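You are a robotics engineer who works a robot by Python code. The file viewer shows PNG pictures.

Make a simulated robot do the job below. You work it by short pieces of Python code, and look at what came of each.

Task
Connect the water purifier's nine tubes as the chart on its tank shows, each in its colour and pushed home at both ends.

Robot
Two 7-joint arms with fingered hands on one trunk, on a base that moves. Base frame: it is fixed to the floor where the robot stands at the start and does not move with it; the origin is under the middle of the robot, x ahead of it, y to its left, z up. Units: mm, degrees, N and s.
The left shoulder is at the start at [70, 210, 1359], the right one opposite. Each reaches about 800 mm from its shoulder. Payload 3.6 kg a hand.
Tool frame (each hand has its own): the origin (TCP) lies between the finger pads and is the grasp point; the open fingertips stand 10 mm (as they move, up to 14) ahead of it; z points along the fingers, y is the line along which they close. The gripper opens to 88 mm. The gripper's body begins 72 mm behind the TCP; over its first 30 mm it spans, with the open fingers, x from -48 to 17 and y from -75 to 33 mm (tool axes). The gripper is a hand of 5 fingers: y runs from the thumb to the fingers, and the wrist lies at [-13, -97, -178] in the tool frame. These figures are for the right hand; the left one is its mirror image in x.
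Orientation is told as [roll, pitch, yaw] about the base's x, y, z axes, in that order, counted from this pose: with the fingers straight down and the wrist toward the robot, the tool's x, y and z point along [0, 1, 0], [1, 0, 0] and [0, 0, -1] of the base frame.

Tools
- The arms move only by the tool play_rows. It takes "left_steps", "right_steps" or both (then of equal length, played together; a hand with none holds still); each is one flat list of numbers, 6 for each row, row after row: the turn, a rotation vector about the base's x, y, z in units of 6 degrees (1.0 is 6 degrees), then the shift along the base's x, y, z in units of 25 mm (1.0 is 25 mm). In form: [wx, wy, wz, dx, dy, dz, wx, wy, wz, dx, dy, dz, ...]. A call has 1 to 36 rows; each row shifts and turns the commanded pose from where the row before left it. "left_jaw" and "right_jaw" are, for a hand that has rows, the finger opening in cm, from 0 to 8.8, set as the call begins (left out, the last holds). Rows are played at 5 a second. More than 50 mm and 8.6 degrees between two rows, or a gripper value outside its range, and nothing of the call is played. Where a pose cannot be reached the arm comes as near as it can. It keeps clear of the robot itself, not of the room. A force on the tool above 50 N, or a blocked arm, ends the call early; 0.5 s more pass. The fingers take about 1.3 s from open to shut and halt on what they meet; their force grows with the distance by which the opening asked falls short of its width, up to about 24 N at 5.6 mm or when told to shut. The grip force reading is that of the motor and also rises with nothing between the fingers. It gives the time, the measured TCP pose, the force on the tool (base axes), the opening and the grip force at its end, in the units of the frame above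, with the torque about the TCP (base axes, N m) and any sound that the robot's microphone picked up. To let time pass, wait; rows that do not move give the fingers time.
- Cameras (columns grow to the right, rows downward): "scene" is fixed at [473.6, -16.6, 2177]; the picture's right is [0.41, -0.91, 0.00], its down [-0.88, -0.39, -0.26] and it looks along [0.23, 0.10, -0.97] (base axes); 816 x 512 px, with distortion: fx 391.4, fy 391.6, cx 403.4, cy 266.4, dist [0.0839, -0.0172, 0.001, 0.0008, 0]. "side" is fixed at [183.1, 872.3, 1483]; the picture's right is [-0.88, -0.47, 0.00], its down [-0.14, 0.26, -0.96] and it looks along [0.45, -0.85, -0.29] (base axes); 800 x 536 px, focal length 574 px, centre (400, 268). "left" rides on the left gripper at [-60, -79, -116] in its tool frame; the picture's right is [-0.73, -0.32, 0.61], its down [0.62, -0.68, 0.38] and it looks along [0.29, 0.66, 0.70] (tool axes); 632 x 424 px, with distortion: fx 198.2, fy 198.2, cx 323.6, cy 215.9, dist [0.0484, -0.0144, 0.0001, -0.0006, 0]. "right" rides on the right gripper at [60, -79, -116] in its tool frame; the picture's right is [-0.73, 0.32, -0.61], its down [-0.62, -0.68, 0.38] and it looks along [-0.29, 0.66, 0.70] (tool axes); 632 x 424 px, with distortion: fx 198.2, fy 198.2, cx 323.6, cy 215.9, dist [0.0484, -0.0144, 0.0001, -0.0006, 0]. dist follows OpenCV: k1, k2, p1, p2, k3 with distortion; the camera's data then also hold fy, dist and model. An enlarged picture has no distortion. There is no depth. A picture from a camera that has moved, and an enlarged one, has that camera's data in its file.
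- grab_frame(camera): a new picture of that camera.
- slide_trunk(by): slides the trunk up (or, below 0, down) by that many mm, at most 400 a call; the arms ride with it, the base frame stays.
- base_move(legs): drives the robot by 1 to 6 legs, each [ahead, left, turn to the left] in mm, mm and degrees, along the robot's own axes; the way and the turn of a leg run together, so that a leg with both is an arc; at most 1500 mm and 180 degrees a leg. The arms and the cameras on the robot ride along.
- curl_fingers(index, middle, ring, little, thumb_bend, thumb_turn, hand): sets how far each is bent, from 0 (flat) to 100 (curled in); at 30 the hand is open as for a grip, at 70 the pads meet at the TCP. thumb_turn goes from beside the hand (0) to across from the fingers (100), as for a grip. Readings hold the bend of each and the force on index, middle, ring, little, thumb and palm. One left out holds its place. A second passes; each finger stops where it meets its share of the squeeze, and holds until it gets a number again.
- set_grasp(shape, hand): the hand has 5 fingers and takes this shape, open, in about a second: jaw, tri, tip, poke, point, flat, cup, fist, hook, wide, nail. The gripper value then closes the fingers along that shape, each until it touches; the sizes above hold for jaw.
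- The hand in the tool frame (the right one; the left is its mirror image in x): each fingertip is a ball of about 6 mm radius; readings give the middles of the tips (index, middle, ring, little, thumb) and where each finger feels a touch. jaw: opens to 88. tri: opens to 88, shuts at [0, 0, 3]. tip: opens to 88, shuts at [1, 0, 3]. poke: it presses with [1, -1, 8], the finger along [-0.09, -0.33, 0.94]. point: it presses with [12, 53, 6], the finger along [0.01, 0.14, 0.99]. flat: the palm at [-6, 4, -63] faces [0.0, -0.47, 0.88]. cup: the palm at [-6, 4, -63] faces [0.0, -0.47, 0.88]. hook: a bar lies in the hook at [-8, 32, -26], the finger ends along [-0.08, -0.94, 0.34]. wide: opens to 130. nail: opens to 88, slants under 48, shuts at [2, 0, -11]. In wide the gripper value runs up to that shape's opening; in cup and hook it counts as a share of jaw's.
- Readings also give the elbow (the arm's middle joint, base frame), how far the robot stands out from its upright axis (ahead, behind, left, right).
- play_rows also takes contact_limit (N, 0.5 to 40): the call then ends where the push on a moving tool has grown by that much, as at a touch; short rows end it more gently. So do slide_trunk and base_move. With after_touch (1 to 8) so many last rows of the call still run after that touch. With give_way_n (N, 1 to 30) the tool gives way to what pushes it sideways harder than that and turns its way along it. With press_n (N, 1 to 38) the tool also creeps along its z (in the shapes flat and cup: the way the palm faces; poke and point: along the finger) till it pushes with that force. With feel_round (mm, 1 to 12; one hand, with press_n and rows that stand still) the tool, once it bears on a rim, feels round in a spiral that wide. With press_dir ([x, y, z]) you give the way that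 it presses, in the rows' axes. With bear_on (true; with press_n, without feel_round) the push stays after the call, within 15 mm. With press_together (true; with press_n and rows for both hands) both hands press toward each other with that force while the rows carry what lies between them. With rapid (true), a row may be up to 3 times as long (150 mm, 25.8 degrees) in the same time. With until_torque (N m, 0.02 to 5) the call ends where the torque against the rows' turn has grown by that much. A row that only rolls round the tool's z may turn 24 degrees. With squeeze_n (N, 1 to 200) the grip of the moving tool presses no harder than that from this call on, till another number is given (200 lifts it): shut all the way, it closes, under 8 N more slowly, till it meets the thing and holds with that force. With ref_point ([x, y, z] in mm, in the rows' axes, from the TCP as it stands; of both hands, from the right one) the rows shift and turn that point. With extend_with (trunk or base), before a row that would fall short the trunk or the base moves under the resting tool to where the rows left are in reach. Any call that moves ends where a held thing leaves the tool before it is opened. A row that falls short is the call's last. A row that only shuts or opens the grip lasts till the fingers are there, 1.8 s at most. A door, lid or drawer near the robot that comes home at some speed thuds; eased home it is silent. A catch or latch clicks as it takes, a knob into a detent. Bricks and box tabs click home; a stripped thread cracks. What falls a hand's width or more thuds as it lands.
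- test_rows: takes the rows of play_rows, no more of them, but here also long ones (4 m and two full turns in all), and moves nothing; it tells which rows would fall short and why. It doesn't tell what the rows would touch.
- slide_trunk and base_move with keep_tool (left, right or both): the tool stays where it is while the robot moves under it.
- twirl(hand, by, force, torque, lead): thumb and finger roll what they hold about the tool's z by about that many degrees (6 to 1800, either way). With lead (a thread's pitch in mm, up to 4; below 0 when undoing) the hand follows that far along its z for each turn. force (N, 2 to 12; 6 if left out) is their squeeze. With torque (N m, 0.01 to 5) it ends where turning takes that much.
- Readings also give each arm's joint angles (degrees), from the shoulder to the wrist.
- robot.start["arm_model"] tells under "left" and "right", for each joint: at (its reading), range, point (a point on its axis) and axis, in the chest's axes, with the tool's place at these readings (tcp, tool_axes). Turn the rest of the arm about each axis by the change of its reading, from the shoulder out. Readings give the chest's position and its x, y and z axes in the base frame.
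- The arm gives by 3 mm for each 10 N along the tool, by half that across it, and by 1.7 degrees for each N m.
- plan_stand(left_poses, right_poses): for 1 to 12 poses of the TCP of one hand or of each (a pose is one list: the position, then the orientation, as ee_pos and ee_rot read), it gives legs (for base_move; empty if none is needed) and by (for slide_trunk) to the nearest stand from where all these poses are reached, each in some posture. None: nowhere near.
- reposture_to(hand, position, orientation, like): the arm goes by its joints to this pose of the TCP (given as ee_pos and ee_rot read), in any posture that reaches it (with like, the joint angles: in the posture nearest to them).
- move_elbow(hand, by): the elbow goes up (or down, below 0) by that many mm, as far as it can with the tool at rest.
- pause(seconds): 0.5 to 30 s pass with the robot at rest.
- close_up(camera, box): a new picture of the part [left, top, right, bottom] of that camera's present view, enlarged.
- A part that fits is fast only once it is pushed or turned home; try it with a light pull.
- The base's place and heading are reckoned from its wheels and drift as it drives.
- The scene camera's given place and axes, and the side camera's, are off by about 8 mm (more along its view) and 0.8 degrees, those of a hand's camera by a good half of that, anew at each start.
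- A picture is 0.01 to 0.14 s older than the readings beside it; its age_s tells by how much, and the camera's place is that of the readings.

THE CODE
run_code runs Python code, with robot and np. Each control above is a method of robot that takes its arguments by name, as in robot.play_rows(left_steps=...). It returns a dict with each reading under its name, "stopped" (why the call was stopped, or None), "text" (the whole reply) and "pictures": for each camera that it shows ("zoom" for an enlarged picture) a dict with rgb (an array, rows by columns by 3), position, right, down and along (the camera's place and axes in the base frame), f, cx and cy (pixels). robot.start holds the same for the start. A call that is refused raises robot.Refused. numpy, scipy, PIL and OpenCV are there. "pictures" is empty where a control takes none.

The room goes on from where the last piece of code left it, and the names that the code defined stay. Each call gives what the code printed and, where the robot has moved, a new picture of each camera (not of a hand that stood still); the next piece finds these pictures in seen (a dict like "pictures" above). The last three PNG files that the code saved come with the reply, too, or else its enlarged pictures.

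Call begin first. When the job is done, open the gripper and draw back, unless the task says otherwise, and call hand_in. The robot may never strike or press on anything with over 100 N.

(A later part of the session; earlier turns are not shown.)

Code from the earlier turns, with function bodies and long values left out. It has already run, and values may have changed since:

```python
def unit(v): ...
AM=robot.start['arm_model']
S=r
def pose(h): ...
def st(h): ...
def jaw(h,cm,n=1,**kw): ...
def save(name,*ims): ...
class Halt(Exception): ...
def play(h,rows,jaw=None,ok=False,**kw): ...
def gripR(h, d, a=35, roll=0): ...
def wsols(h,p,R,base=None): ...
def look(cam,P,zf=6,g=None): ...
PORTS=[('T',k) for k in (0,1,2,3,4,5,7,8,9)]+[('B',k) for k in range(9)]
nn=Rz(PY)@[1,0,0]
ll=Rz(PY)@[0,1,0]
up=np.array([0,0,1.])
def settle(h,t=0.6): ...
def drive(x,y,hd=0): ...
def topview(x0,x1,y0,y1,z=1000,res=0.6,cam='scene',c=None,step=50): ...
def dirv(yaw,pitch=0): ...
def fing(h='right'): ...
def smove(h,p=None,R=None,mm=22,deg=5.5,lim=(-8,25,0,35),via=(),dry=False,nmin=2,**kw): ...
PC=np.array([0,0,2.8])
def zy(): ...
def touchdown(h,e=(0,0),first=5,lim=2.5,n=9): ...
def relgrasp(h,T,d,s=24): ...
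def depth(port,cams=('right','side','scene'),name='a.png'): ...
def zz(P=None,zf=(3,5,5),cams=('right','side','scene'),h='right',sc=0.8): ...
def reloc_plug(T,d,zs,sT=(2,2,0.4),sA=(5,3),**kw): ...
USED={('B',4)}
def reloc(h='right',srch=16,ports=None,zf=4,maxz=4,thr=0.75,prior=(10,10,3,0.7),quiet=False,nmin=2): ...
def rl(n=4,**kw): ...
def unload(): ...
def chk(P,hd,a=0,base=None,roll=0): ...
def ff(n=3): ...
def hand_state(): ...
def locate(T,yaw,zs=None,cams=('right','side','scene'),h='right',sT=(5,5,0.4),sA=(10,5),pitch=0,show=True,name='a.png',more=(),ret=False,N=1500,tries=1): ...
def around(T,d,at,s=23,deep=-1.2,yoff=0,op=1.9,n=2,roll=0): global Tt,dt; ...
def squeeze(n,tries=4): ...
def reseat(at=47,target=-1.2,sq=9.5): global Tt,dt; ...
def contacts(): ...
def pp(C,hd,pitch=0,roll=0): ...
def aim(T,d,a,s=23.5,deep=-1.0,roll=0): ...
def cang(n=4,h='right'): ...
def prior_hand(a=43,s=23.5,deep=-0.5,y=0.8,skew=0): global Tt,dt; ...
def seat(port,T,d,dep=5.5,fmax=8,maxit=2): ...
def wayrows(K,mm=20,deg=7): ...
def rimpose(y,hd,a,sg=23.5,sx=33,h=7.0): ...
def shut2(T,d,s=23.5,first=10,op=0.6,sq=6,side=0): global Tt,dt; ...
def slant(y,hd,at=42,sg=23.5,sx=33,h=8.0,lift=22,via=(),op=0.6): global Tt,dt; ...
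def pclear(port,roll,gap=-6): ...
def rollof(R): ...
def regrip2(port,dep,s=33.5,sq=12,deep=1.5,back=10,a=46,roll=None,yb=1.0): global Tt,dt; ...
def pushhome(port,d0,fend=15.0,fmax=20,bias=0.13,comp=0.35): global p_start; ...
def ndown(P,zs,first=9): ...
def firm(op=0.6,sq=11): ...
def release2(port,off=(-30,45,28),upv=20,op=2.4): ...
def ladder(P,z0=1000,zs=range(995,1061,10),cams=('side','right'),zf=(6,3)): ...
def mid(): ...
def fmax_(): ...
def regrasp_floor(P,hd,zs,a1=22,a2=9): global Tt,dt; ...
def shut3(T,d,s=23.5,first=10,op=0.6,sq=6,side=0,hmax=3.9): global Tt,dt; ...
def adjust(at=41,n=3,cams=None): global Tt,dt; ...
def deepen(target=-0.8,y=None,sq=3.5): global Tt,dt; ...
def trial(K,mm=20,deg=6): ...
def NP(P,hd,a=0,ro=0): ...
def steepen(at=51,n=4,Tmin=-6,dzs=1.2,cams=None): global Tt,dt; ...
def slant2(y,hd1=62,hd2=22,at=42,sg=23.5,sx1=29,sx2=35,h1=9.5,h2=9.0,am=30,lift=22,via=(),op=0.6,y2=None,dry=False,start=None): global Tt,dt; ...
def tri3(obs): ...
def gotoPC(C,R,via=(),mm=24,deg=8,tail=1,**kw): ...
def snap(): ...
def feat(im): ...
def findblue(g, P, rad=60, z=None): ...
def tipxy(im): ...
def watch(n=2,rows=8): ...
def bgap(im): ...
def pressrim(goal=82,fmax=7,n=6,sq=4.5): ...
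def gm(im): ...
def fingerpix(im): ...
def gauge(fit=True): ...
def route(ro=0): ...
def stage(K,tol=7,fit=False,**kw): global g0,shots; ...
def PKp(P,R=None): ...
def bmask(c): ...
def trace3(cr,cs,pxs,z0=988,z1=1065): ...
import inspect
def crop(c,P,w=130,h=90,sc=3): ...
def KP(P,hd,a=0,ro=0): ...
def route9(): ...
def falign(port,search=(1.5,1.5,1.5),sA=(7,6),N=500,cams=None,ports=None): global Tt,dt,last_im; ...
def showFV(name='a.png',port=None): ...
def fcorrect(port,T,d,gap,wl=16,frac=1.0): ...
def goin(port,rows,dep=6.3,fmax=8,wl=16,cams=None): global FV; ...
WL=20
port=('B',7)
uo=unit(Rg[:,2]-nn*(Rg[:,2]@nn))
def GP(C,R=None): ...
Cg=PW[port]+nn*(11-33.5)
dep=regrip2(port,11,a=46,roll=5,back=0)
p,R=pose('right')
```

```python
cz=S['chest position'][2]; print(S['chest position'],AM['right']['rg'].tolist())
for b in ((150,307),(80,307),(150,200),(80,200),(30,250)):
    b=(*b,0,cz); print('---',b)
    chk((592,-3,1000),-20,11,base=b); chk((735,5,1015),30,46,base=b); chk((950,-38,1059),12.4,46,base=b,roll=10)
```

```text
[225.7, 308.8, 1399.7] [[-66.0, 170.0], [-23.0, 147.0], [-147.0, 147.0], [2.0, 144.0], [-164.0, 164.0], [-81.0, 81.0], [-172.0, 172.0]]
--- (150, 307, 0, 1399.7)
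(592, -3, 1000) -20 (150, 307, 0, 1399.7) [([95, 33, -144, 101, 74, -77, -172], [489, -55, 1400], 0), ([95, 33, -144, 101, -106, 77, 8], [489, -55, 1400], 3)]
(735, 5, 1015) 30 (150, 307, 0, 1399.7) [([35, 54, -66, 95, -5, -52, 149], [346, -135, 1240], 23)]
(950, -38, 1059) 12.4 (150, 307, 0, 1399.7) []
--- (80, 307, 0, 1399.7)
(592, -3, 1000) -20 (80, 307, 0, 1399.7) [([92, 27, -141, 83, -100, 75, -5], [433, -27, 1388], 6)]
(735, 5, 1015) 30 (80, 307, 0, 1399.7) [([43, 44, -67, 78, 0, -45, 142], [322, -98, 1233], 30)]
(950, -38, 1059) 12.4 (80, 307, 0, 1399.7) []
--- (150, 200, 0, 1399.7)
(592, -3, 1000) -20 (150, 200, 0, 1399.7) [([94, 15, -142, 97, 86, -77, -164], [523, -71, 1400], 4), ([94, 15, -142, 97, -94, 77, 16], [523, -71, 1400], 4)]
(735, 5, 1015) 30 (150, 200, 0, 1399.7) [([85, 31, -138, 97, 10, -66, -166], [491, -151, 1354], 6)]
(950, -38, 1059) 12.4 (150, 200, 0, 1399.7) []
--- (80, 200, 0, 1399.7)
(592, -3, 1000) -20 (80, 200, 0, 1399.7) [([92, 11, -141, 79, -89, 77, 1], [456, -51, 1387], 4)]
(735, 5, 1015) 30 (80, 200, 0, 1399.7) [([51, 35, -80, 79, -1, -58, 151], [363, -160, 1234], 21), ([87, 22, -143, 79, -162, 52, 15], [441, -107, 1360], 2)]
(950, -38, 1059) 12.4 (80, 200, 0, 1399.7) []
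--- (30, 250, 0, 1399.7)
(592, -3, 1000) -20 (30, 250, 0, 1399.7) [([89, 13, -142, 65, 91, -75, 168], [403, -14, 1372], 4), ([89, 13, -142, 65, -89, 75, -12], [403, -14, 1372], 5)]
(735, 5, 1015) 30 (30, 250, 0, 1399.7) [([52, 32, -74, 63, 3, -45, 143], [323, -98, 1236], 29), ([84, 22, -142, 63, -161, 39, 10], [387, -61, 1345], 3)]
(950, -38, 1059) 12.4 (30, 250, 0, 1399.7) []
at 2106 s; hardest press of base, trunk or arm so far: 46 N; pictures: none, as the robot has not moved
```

```python
def rereg():
    reloc(srch=16,ports=[q for q in PORTS if q not in USED]); rl(srch=9)
smove('right',*GP((780,0,1130),gripR('right',dirv(25),15,0)),lim=(-8,20,-12,WL))
drive(130,300,-0.5); rereg(); st('right')
for hd in (-20,-12,-5): chk((592,-3,1000),hd,11)
for hd in (-14,-8):
    smove('right',*GP((592,-3,1020),gripR('right',dirv(hd),11,-2)),via=[GP((620,0,1090),gripR('right',dirv(5),12,-2))],dry=True)
c=look('side',(590,-10,1000),6); save('a.png',c); save('b.png',topview(480,720,-110,110,z=1001,res=0.35,step=20,cam='side',c=c))
```

```text
base [131.9, 300.4, -0.5]
reloc [('B5', 0.95), ('B6', 0.96)] change [ 1.04 -0.18 -0.76 -0.06] rms 0.01
reloc [('B5', 0.96), ('B6', 0.96)] change [ 0.11 -0.03 -0.07 -0.  ] rms 0.01
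right t 2108.7 p [691.0, -6.0, 1131.0] rot [15.0, -0.1, -65.0] F [-0.2, 0.0, 0.4] M [-0.03, 0.01, 0.0] open 25.3 grip 0.0 
   q [91.5, 54.0, -109.7, 106.0, 45.8, -81.1, 131.6] elbow [401.4, -143.8, 1392.9]
(592, -3, 1000) -20 None [([94, 31, -142, 97, -104, 77, 5], [474, -53, 1394], 4)]
(592, -3, 1000) -12 None [([95, 32, -143, 100, -111, 76, 2], [470, -60, 1397], 4)]
(592, -3, 1000) -5 None [([96, 33, -144, 103, -116, 75, 0], [467, -66, 1399], 3)]
rows 10 clear [ 23.93 103.62 251.32 108.23] margin 1 [  96.41   34.35 -138.57   96.05   74.39  -80.    171.  ] [ 464.47  -69.66 1403.52] right hand would fall short: row 7, 8, 9 (row 7: joint 6, 7 at its end (1 is at the shoulder); short by 10.0 mm and 3.0 degrees; another posture of the arm reaches the last pose; with extend_with the robot looks for a place from which the rows are in reach)
rows 10 clear [ 23.93 103.62 251.29 108.21] margin 1 [  96.3    36.48 -138.25  100.59   67.89  -80.    171.  ] [ 458.47  -79.19 1402.46] right hand would fall short: row 7, 8, 9 (row 7: joint 6, 7 at its end (1 is at the shoulder); short by 5.0 mm and 1.0 degrees; another posture of the arm reaches the last pose; with extend_with the robot looks for a place from which the rows are in reach)
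at 2109 s; hardest press of base, trunk or arm so far: 46 N; pictures: scene, right, left, side, a.png, b.png
```

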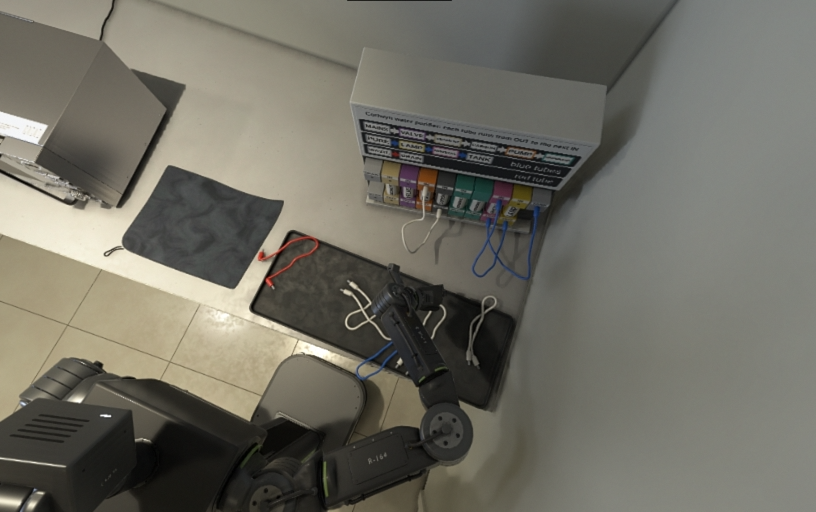

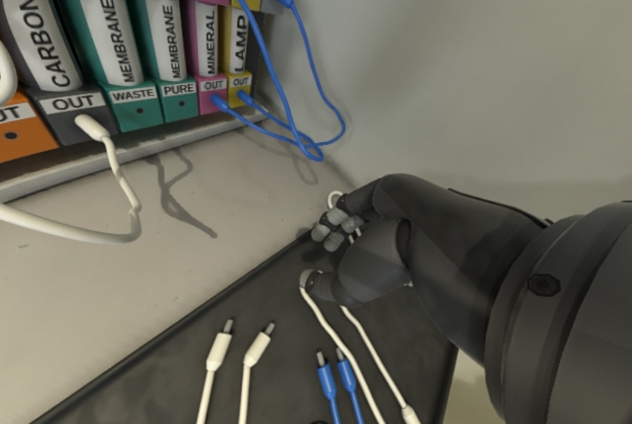

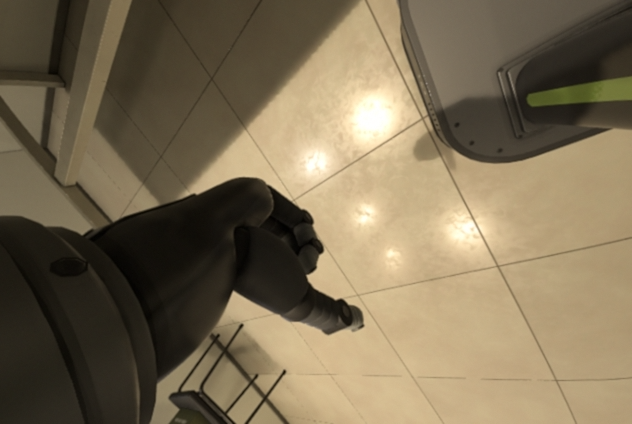

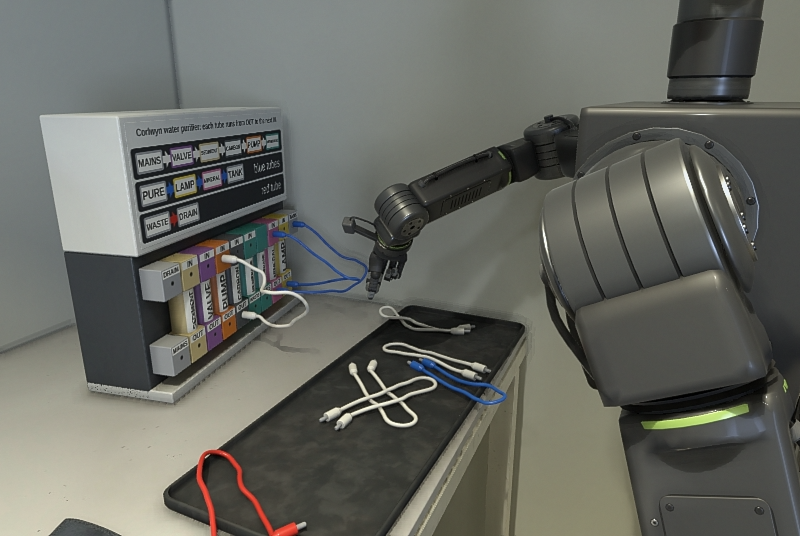

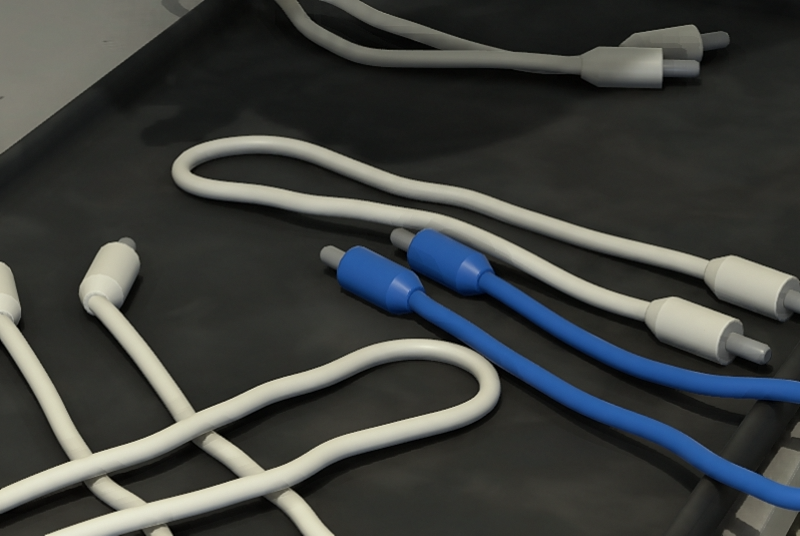

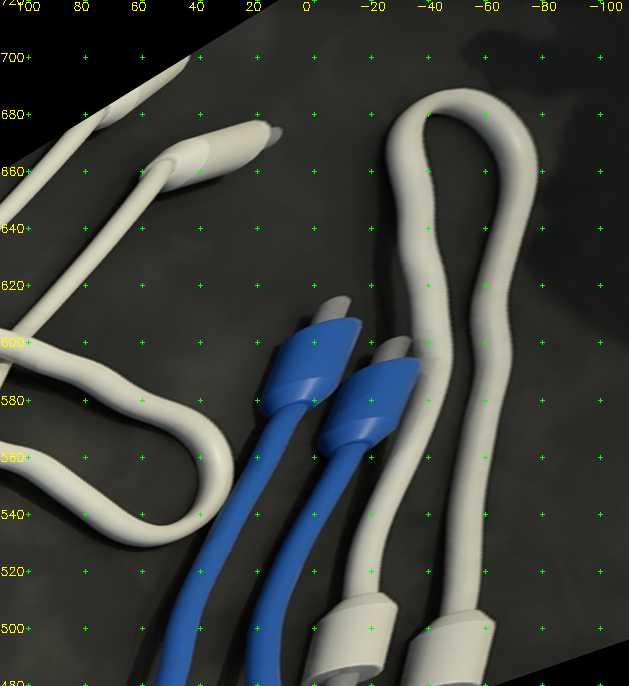

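```python
T,d=locate((614,-9,zy()+7),-17,zy(),sT=(3,3,0.4),sA=(6,1.5),N=2500); T2,d2=locate((600,-30,zy()+7),-17,zy(),sT=(3,3,0.4),sA=(6,1.5),N=2500,name='b.png',cams=('right','side'))
C=T-d*22
for hd,a,ro in ((-5,11,-2),(0,11,-2),(-5,6,-2),(-10,6,0),(-10,11,4)):
    print(hd,a,ro,end=' '); smove('right',*GP(C+[0,0,2],gripR('right',dirv(hd),a,ro)),via=[GP((620,0,1070),gripR('right',dirv(15),12,4)),GP(C+[0,0,25],gripR('right',dirv(hd),a,ro))],dry=True)
```

```text
fit T [ 613.7    -5.72 1001.78] d [ 0.93 -0.36  0.01] yaw -21.2 pitch 0.7 ['right 59/64/77', 'side 63/66/67', 'scene 0/0/77']
fit T [ 600.42  -27.23 1001.52] d [ 0.93 -0.38  0.01] yaw -22.1 pitch 0.8 ['right 60/67/77', 'side 46/62/67']
-5 11 -2 rows 12 clear [  7.43  87.13 250.46 105.26] margin 1 [  92.41   36.41 -136.31   99.92   63.41  -80.    171.  ] [ 458.91  -78.28 1385.57] right hand would fall short: row 9, 10 (row 9: joint 6, 7 at its end (1 is at the shoulder); short by 4.0 mm and 1.0 degrees; another posture of the arm reaches the last pose; with extend_with the robot looks for a place from which the rows are in reach)
0 11 -2 rows 11 clear [  7.43  87.13 250.49 105.26] margin 1 [  92.44   37.58 -136.84  103.25   58.45  -80.    171.  ] [ 455.32  -83.65 1385.37] right hand would fall short: row 9 (row 9: joint 6, 7 at its end (1 is at the shoulder); short by 9.0 mm and 2.0 degrees; another posture of the arm reaches the last pose; with extend_with the robot looks for a place from which the rows are in reach)
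-5 6 -2 rows 12 clear [  8.    89.83 250.54 105.26] margin 1 [  93.98   33.2  -138.93   99.32   68.64  -80.    171.  ] [ 467.62  -64.46 1392.38] every row is in reach
-10 6 0 rows 12 clear [  7.36  91.82 250.97 105.27] margin 1 [  93.14   34.61 -136.57   97.3    71.65  -80.    171.  ] [ 464.13  -70.21 1389.05] every row is in reach
-10 11 4 rows 12 clear [  5.52  92.67 250.88 105.26] margin 1 [  89.16   42.21 -129.22  100.44   63.19  -80.    171.  ] [ 441.28 -101.58 1373.72] right hand would fall short: row 10 (row 10: joint 6, 7 at its end (1 is at the shoulder); short by 12.0 mm and 5.0 degrees; another posture of the arm reaches the last pose; with extend_with the robot looks for a place from which the rows are in reach)
at 2109 s; hardest press of base, trunk or arm so far: 46 N; pictures: scene, side, a.png, b.png
```

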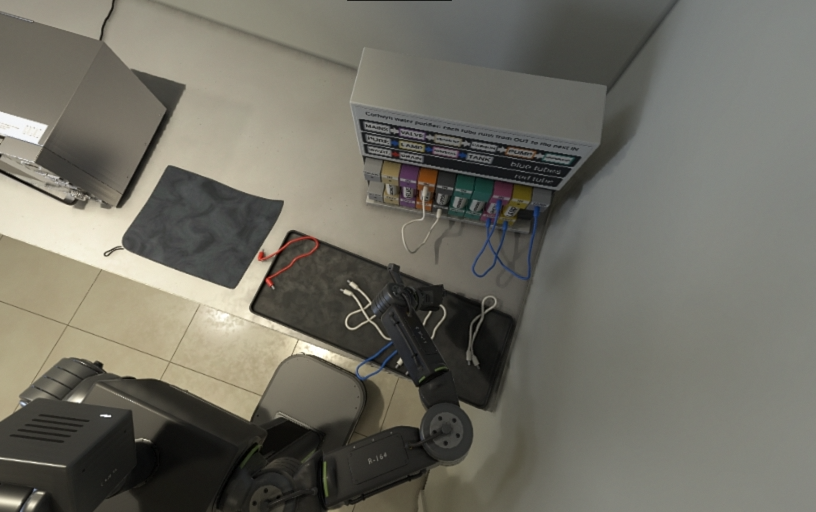

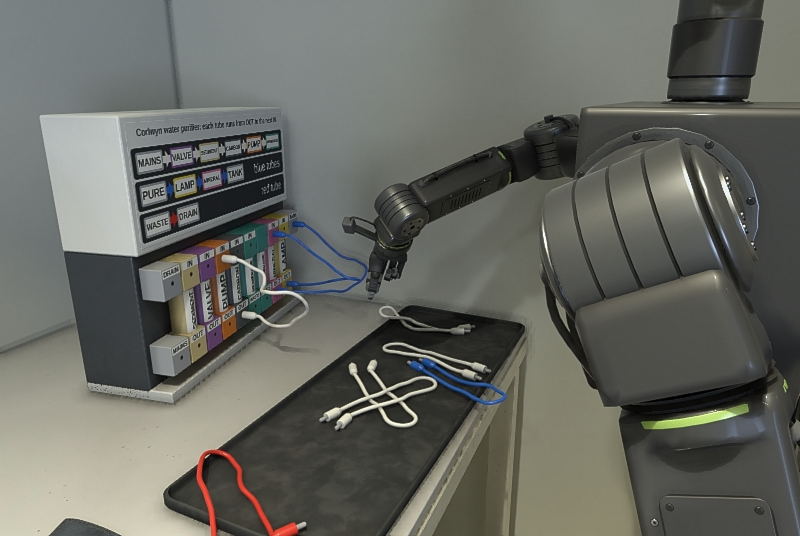

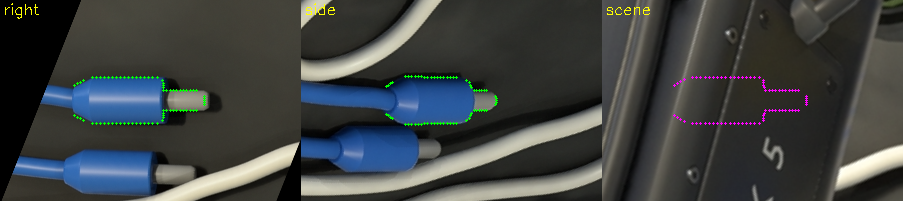

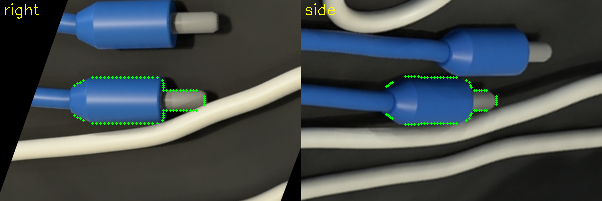

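```python
jaw('right',2.0,3)
Rh=gripR('right',dirv(-12),6,-1)
smove('right',*GP(C+[0,0,17],Rh),via=[GP((620,0,1070),gripR('right',dirv(15),10,4)),GP(C+[0,0,35],Rh)],contact_limit=4,ok=True); settle('right',0.5)
st('right'); rl(srch=9); T,d=reloc_plug(T,d,zy(),name='a.png'); print(relgrasp('right',T,d,22))
save('b.png',*zz(C,zf=(3,6,6)))
```

```text
Traceback (most recent call last):
  File "code401", line 3, in <module>
    smove('right',*GP(C+[0,0,17],Rh),via=[GP((620,0,1070),gripR('right',dirv(15),10,4)),GP(C+[0,0,35],Rh)],contact_limit=4,ok=True); settle('right',0.5)
    ~~~~~^^^^^^^^^^^^^^^^^^^^^^^^^^^^^^^^^^^^^^^^^^^^^^^^^^^^^^^^^^^^^^^^^^^^^^^^^^^^^^^^^^^^^^^^^^^^^^^^^^^^^^^^^^^^^^^^^^^^^^^^^^
  File "code66", line 17, in smove
    if 'every row is in reach' not in t: raise Halt(t)
                                         ^^^^^^^^^^^^^
Halt: right hand would fall short: row 11 (row 11: joint 6, 7 at its end (1 is at the shoulder); short by 12.0 mm and 1.0 degrees; another posture of the arm reaches the last pose; with extend_with the robot looks for a place from which the rows are in reach)
at 2110 s; hardest press of base, trunk or arm so far: 46 N; pictures: scene, right, side
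```

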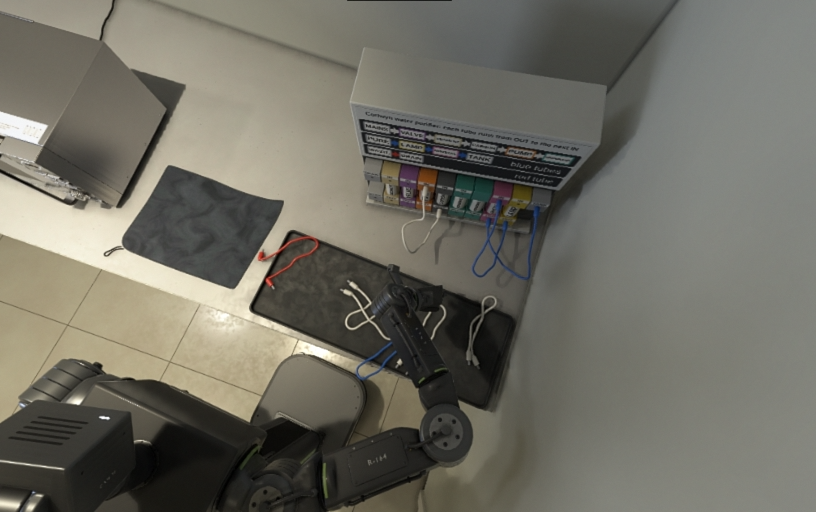

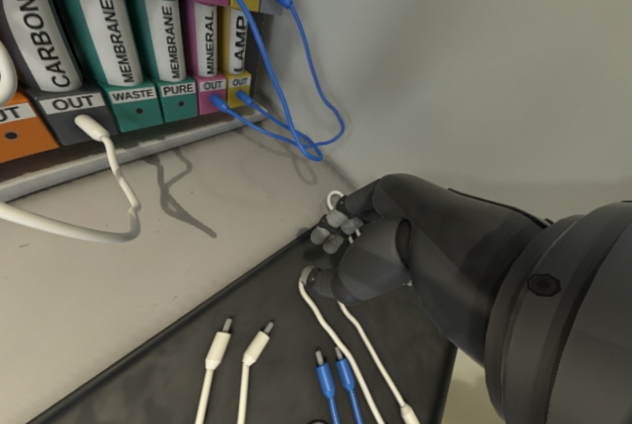

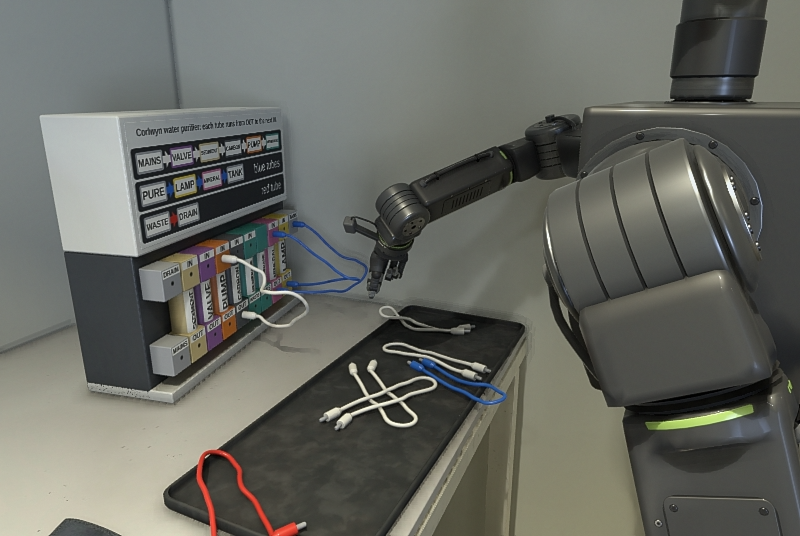

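```python
drive(50,290,-0.5); rereg(); st('right')
T,d=locate(T,-21,zy(),sT=(3,3,0.4),sA=(4,1.5),N=2000,cams=('right','side')); C=T-d*22
for hd,a in ((-18,9),(-14,8),(-10,6)):
    Rh=gripR('right',dirv(hd),a,-1)
    try:
        smove('right',*GP(C+[0,0,17],Rh),via=[GP((600,0,1070),gripR('right',dirv(12),10,4)),GP(C+[0,0,35],Rh)],contact_limit=4,ok=True); print('at',hd,a); break
    except Halt as e: print(hd,a,str(e)[:100])
settle('right',0.5)
st('right'); rl(srch=9); T,d=reloc_plug(T,d,zy(),name='a.png'); print(relgrasp('right',T,d,22))
save('b.png',*zz(C,zf=(3,6,6)))
```

```text
base [49.0, 292.7, -0.7]
reloc [('B5', 0.95), ('B6', 0.96)] change [-0.09 -1.21  1.45  0.03] rms 0.01
reloc [('B5', 0.95), ('B6', 0.96)] change [-0.16  0.03  0.09  0.  ] rms 0.01
right t 2111.6 p [606.3, -16.0, 1131.4] rot [14.9, -0.1, -65.0] F [0.3, 0.2, 0.7] M [-0.03, 0.03, 0.02] open 20.2 grip 0.2 
   q [91.5, 54.0, -109.7, 106.0, 45.8, -81.1, 131.6] elbow [320.3, -151.0, 1391.4]
fit T [ 615.06   -7.6  1003.47] d [ 0.93 -0.37  0.01] yaw -21.5 pitch 0.7 ['right 77/77/77', 'side 41/50/67']
at -18 9
right t 2117.2 p [592.4, 0.6, 1022.6] rot [9.1, -1.0, -108.0] F [0.1, 0.0, 0.5] M [0.02, 0.01, 0.01] open 20.2 grip 0.1 
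   q [93.0, 22.3, -138.3, 75.2, 84.5, -78.6, 166.3] elbow [407.7, -20.5, 1391.5]
  rl: no ports in view
fit T [ 615.22   -3.11 1006.63] d [ 0.97 -0.22  0.12] yaw -12.8 pitch 6.9 ['right 26/37/77', 'side 40/41/69', 'scene 0/2/77']
[-1.85 -1.86 15.73]
at 2117 s; hardest press of base, trunk or arm so far: 46 N; pictures: scene, right, left, side, a.png, b.png
```

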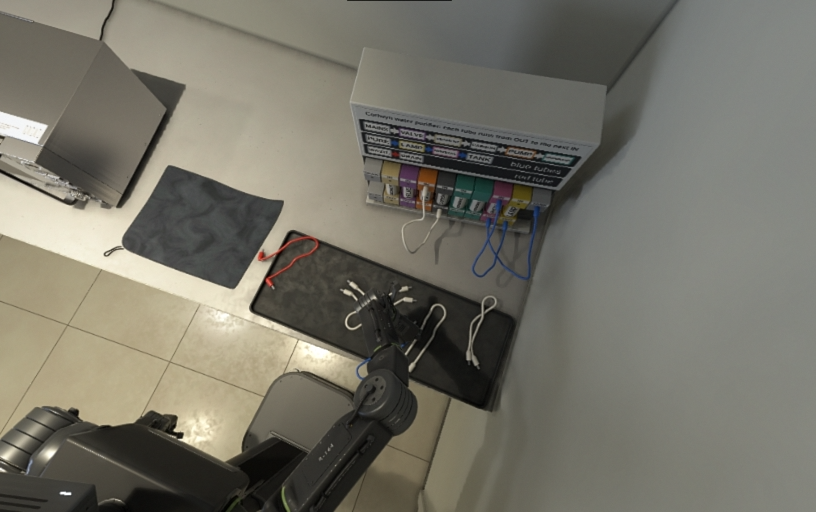

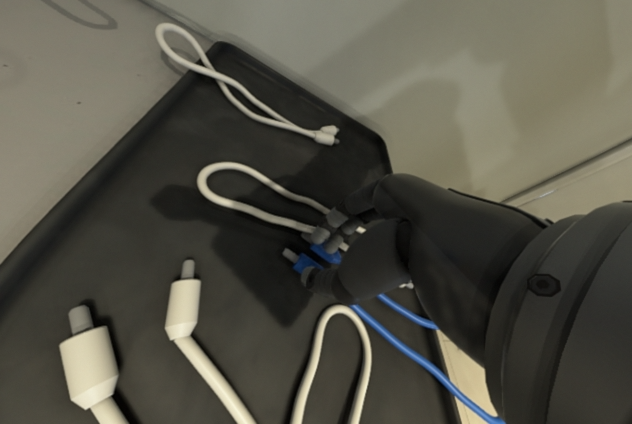

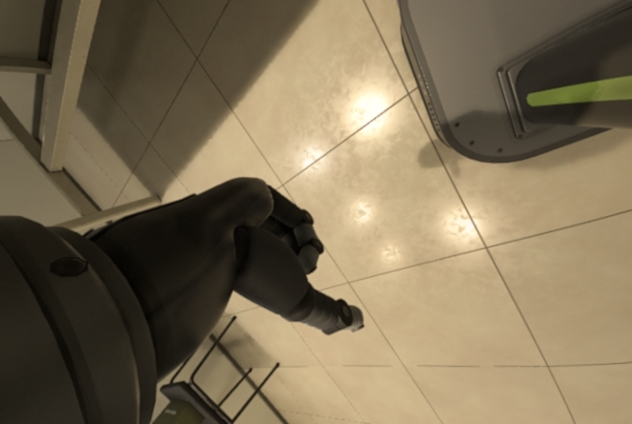

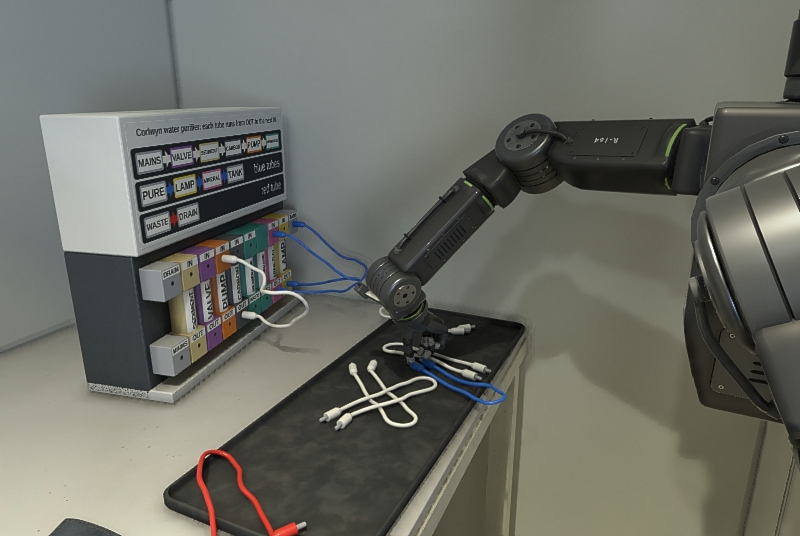

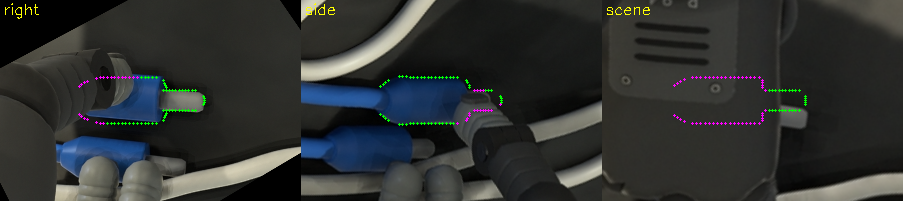

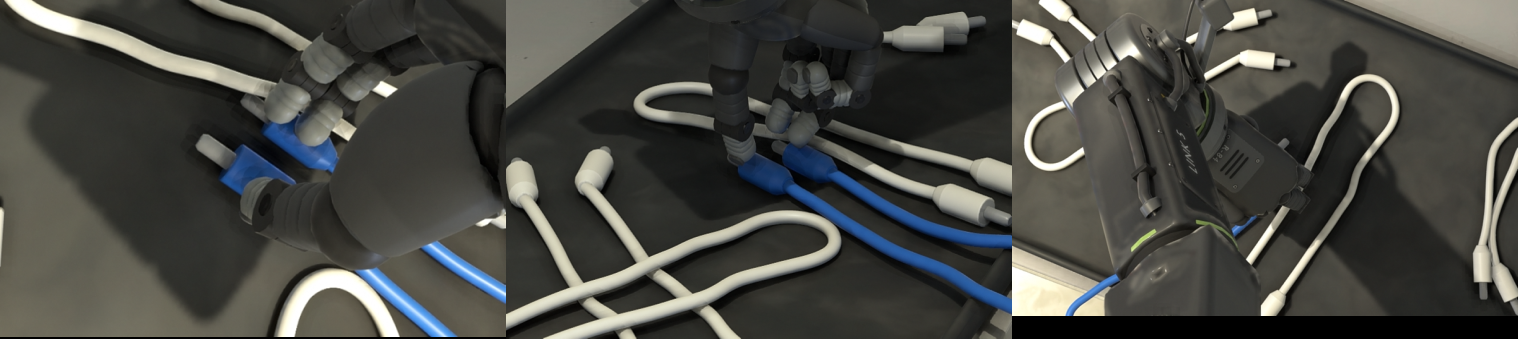

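```python
for zs in (zy(),zy()-1.5):
    T,d=locate((615,-7,zs+7),-21.5,zs,sT=(2.5,2.5,0.2),sA=(1.5,0.6),N=2000,cams=('right',)); print(zs,relgrasp('right',T,d,22))
T,d=locate((615,-7,zy()+6.3),-21.5,zy()-0.7,sT=(2.5,2.5,0.2),sA=(1.5,0.6),N=2000,cams=('right',)); print(S['right_fingertips'])
```

```text
fit T [ 614.19   -5.59 1003.08] d [ 0.93 -0.36  0.03] yaw -20.9 pitch 1.4 ['right 53/53/77']
995.1897200544925 [-2.51 -2.29 17.08]
fit T [ 613.57   -6.78 1000.61] d [ 0.93 -0.37 -0.01] yaw -21.8 pitch -0.8 ['right 53/53/77']
993.6897200544925 [-2.97 -1.37 18.68]
fit T [ 613.98   -5.84 1002.52] d [ 0.94 -0.35  0.03] yaw -20.7 pitch 1.6 ['right 53/53/77']
[[7.2, 16.3, 2.3], [-6.9, 16.1, 2.8], [-20.7, -6.0, -47.1], [-30.6, -6.9, -50.3], [0.4, -15.7, 3.0]]
at 2117 s; hardest press of base, trunk or arm so far: 46 N; pictures: a.png
```

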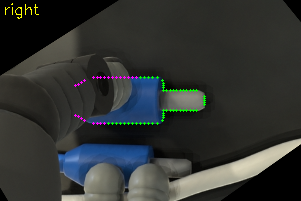

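```python
p,R=pose('right'); e=(T-d*22)+R[:,1]*(-3.3)-(p+R@PC); play('right',[[0,0,0,e[0]/25,e[1]/25,-3/25]]+[[0]*6]*2); print(relgrasp('right',T,d,22))
shut3(T,d,s=22,first=8,hmax=4.6,side=-3.3)
save('b.png',*zz(C,zf=(4,6,6)))
```

```text
[-2.28  3.82 15.43]
  >> stopped in row 5 (right hand): the force on the tool changed by as much as was asked; the commanded pose now lies on the row's line, as far along as the tool got
  >> stopped in row 5 (right hand): the force on the tool changed by as much as was asked; the commanded pose now lies on the row's line, as far along as the tool got
  rel at touch [-0.92  2.86  5.29] PCz-Cz 5.3
Traceback (most recent call last):
  File "code404", line 2, in <module>
    shut3(T,d,s=22,first=8,hmax=4.6,side=-3.3)
    ~~~~~^^^^^^^^^^^^^^^^^^^^^^^^^^^^^^^^^^^^^
  File "code250", line 7, in shut3
    if h>hmax: raise Halt('hand stands too high')
               ^^^^^^^^^^^^^^^^^^^^^^^^^^^^^^^^^^
Halt: hand stands too high
at 2121 s; hardest press of base, trunk or arm so far: 46 N; pictures: scene, right, side
```

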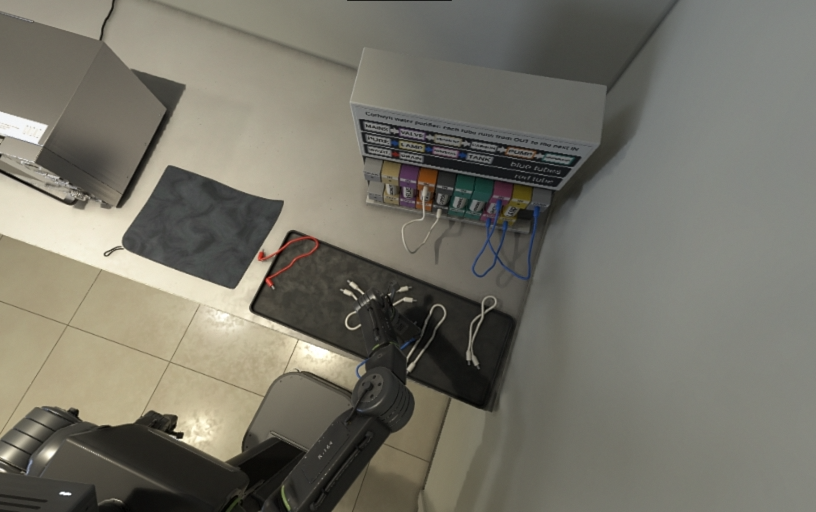

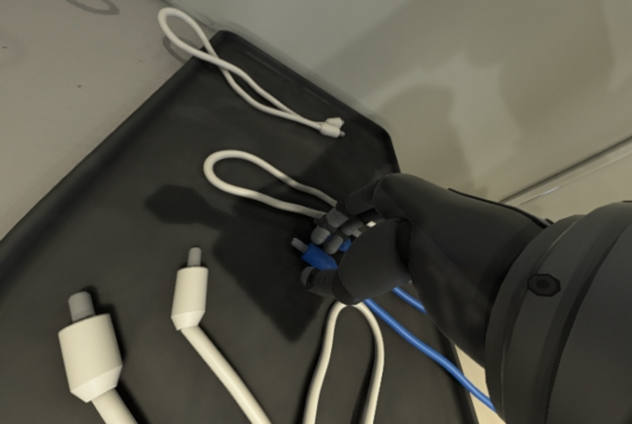

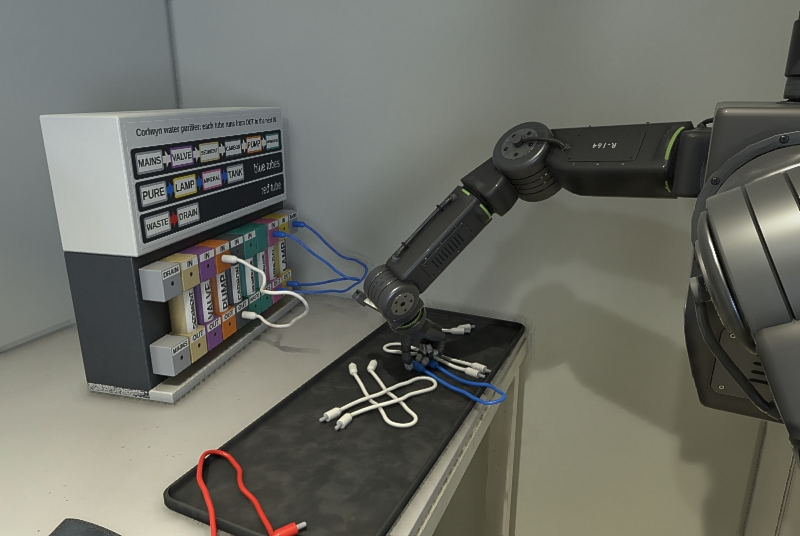

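```python
fing(); p,R=pose('right'); y=R[:,1]; y=unit([y[0],y[1],0])
play('right',[[0,0,0,*((y*2+[0,0,1.5])/25)],[0,0,0,*(y*3/25)],[0,0,0,*(y*2/25)],[0]*6,[0,0,0,*(-y*3.5/25)],[0]*6],contact_limit=5,ok=True)
print(relgrasp('right',T,d,22)); fing()
touchdown('right',(0,0),first=1,lim=2.5,n=6); print(relgrasp('right',T,d,22)); fing()
save('b.png',*zz(C,zf=(4,6,6)))
```

```text
tips [[7.2, 16.3, 2.3], [-7.8, 15.6, 3.4], [0.4, -15.7, 3.0]] touch [[-8.0, 31.1, 1.1]] f [0.1, 2.1, 0.1, 0.1, 0.1, 0.1] open 20.2 grip 0.0 t 2121.1
[-2.38 -0.28  5.71]
  tips [[7.2, 16.3, 2.3], [-7.8, 15.6, 3.4], [0.4, -15.7, 3.0]] touch [] f [0.0, 0.1, 0.0, 0.0, 0.0, 0.1] open 20.9 grip 0.1 t 2123.0
  >> stopped in row 4 (right hand): the force on the tool changed by as much as was asked; the commanded pose now lies on the row's line, as far along as the tool got
[-1.28 -0.18  5.08]
  tips [[7.2, 16.3, 2.3], [-7.3, 15.2, 3.2], [0.4, -15.7, 3.0]] touch [[-9.2, 29.3, 0.3]] f [0.0, 0.4, 0.0, 0.0, 0.0, 0.0] open 20.3 grip 0.0 t 2124.3
at 2124 s; hardest press of base, trunk or arm so far: 46 N; pictures: scene, side, b.png
```

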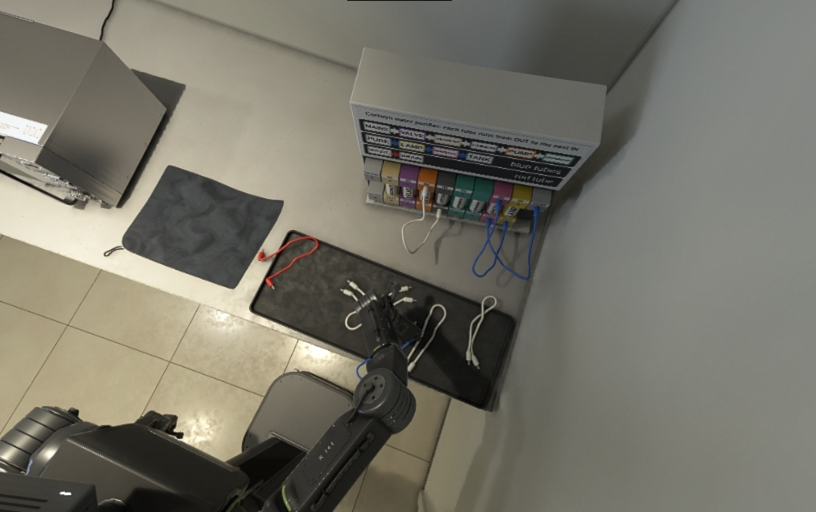

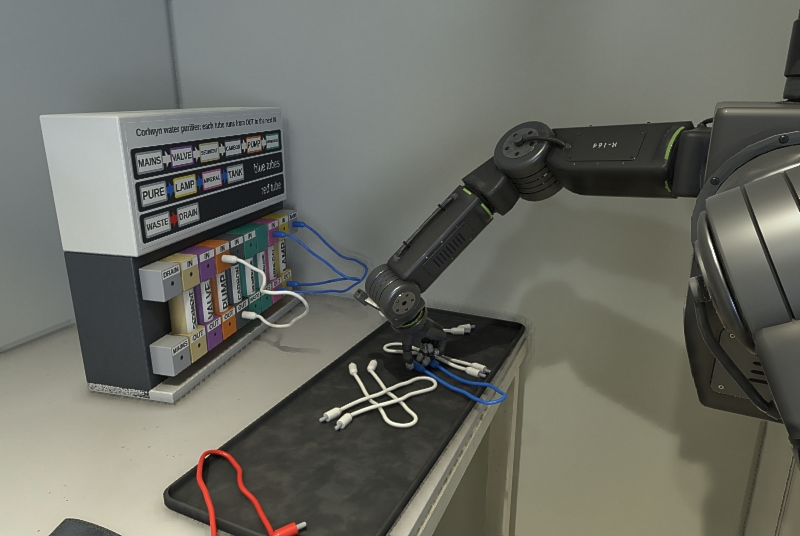

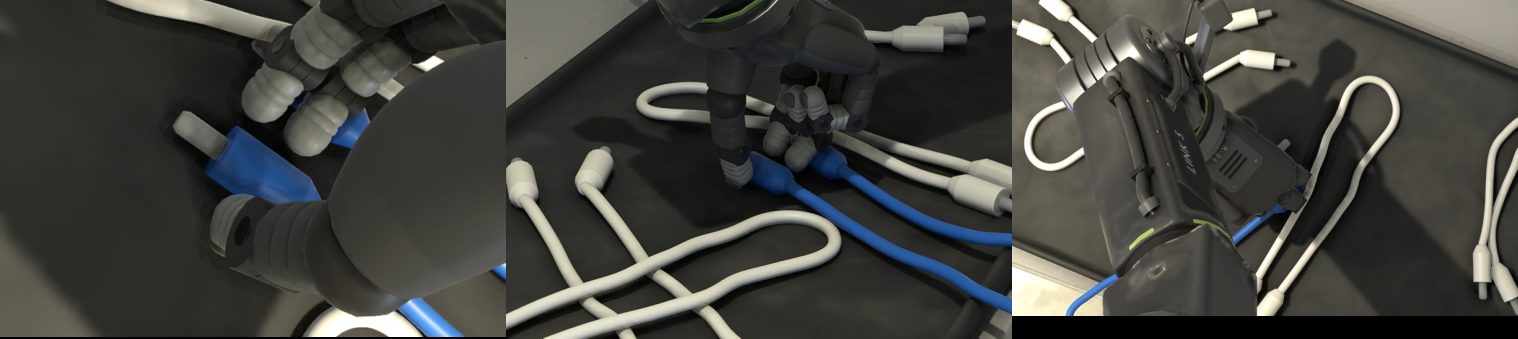

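```python
play('right',[[0,0,0,*((-y*3+[0,0,0.7])/25)]]+[[0,0,0,*((-y*5+[0,0,-0.5])/25)]]*4+[[0]*6]+[[0,0,0,*((y*4+[0,0,3])/25)],[0,0,0,0,0,8/25],[0]*6,[0]*6],contact_limit=5,ok=True)
p,R=pose('right'); Tg=p+R@PC+dirv(-16)*22; Tg[2]=zy()+7
T,d=locate(Tg,-16,zy()-0.7,sT=(3.5,3.5,0.2),sA=(6,0.6),N=3000,cams=('right',)); print(relgrasp('right',T,d,22)); st('right')
save('b.png',*zz(p,zf=(4,6,6)))
```

```text
>> stopped in row 6 (right hand): the force on the tool changed by as much as was asked; the commanded pose now lies on the row's line, as far along as the tool got
fit T [ 617.64   -1.28 1002.32] d [ 0.9  -0.44  0.02] yaw -26.1 pitch 1.3 ['right 52/52/77']
[0.38 7.54 7.65]
right t 2126.2 p [598.4, 16.4, 1011.9] rot [9.0, -1.3, -108.1] F [-0.8, -0.4, 1.9] M [-0.04, -0.02, -0.02] open 21.0 grip 0.0 
   q [89.9, 19.7, -136.1, 71.0, 84.1, -79.9, 166.0] elbow [409.5, -7.8, 1375.9]
at 2126 s; hardest press of base, trunk or arm so far: 46 N; pictures: scene, right, side, a.png, b.png
```

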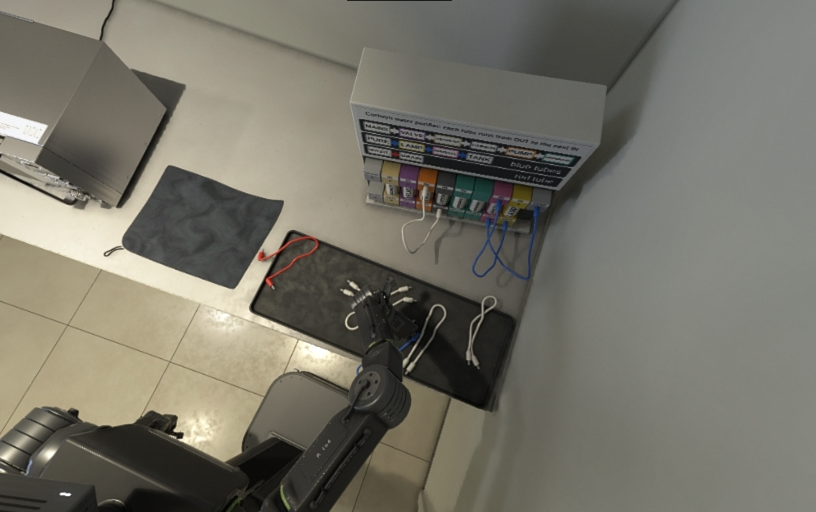

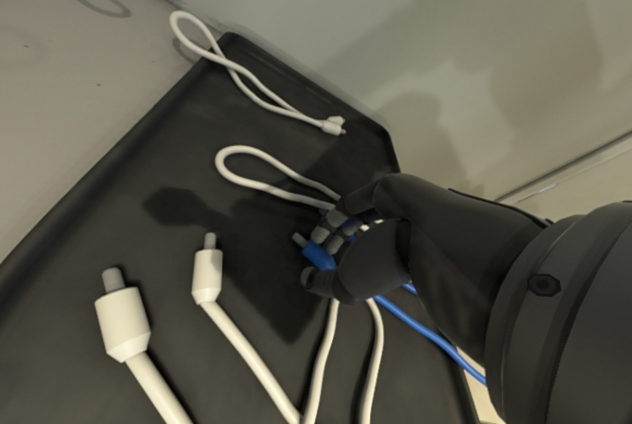

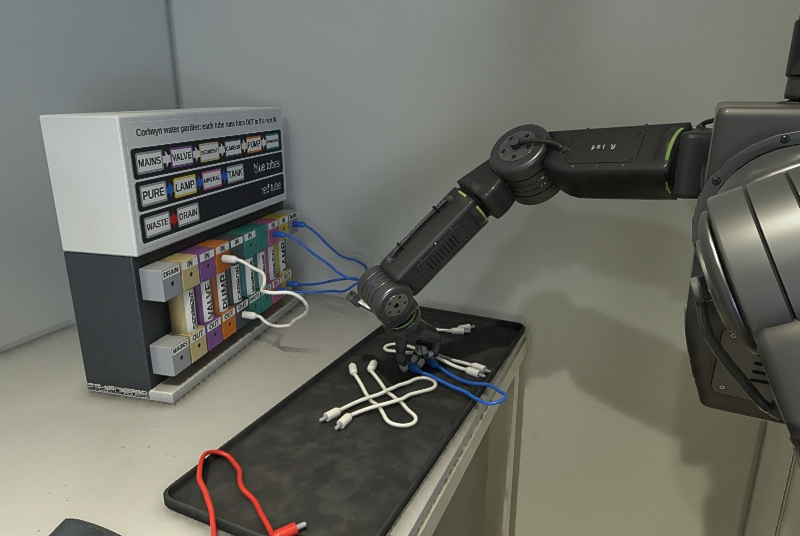

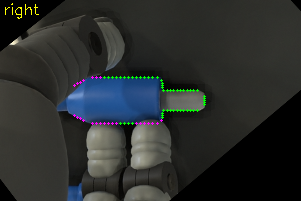

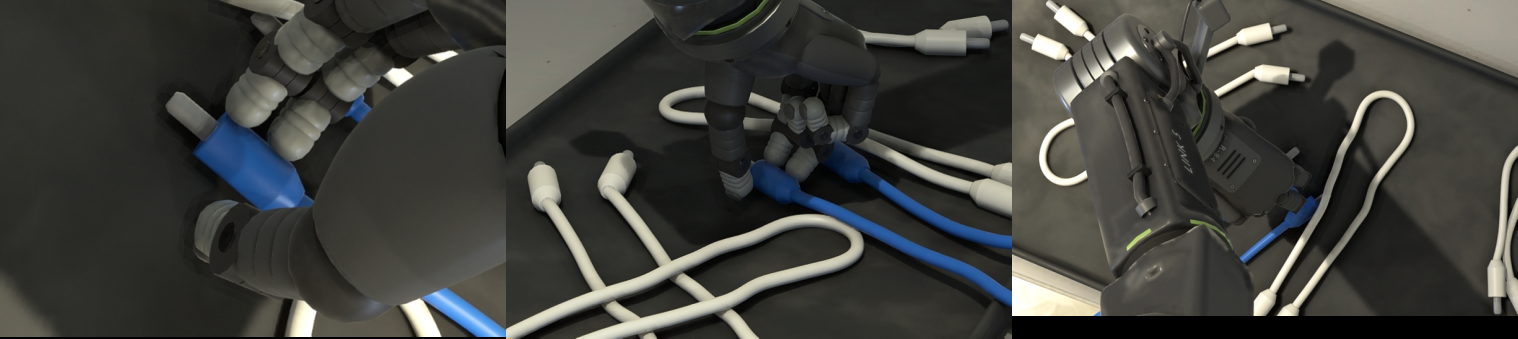

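```python
p,R=pose('right'); e=(T-d*22)+R[:,1]*(-2.6)-(p+R@PC); play('right',[[0,0,0,e[0]/25,e[1]/25,0]]+[[0]*6]*3); print(relgrasp('right',T,d,22))
try: shut3(T,d,s=22,first=2,hmax=4.2,side=-2.6)
except Halt as e: print(e); fing()
save('b.png',*zz(C,zf=(4,6,6)))
```

```text
[-1.93  1.76  5.93]
  >> stopped in row 6 (right hand): the force on the tool changed by as much as was asked; the commanded pose now lies on the row's line, as far along as the tool got
  rel at touch [0.59 1.69 1.78] PCz-Cz 1.6
  tips [[6.7, 11.0, 2.8], [-7.1, 11.5, 1.9], [-1.5, -12.2, 1.8]] touch [[8.4, 6.3, 3.3], [-9.5, 7.8, 5.0], [-0.1, -7.2, 1.8]] f [3.4, 3.6, 0.1, 0.0, 5.1, 0.0] open 13.1 grip 6.2 t 2131.7
at 2132 s; hardest press of base, trunk or arm so far: 46 N; pictures: scene, right, side, b.png
```

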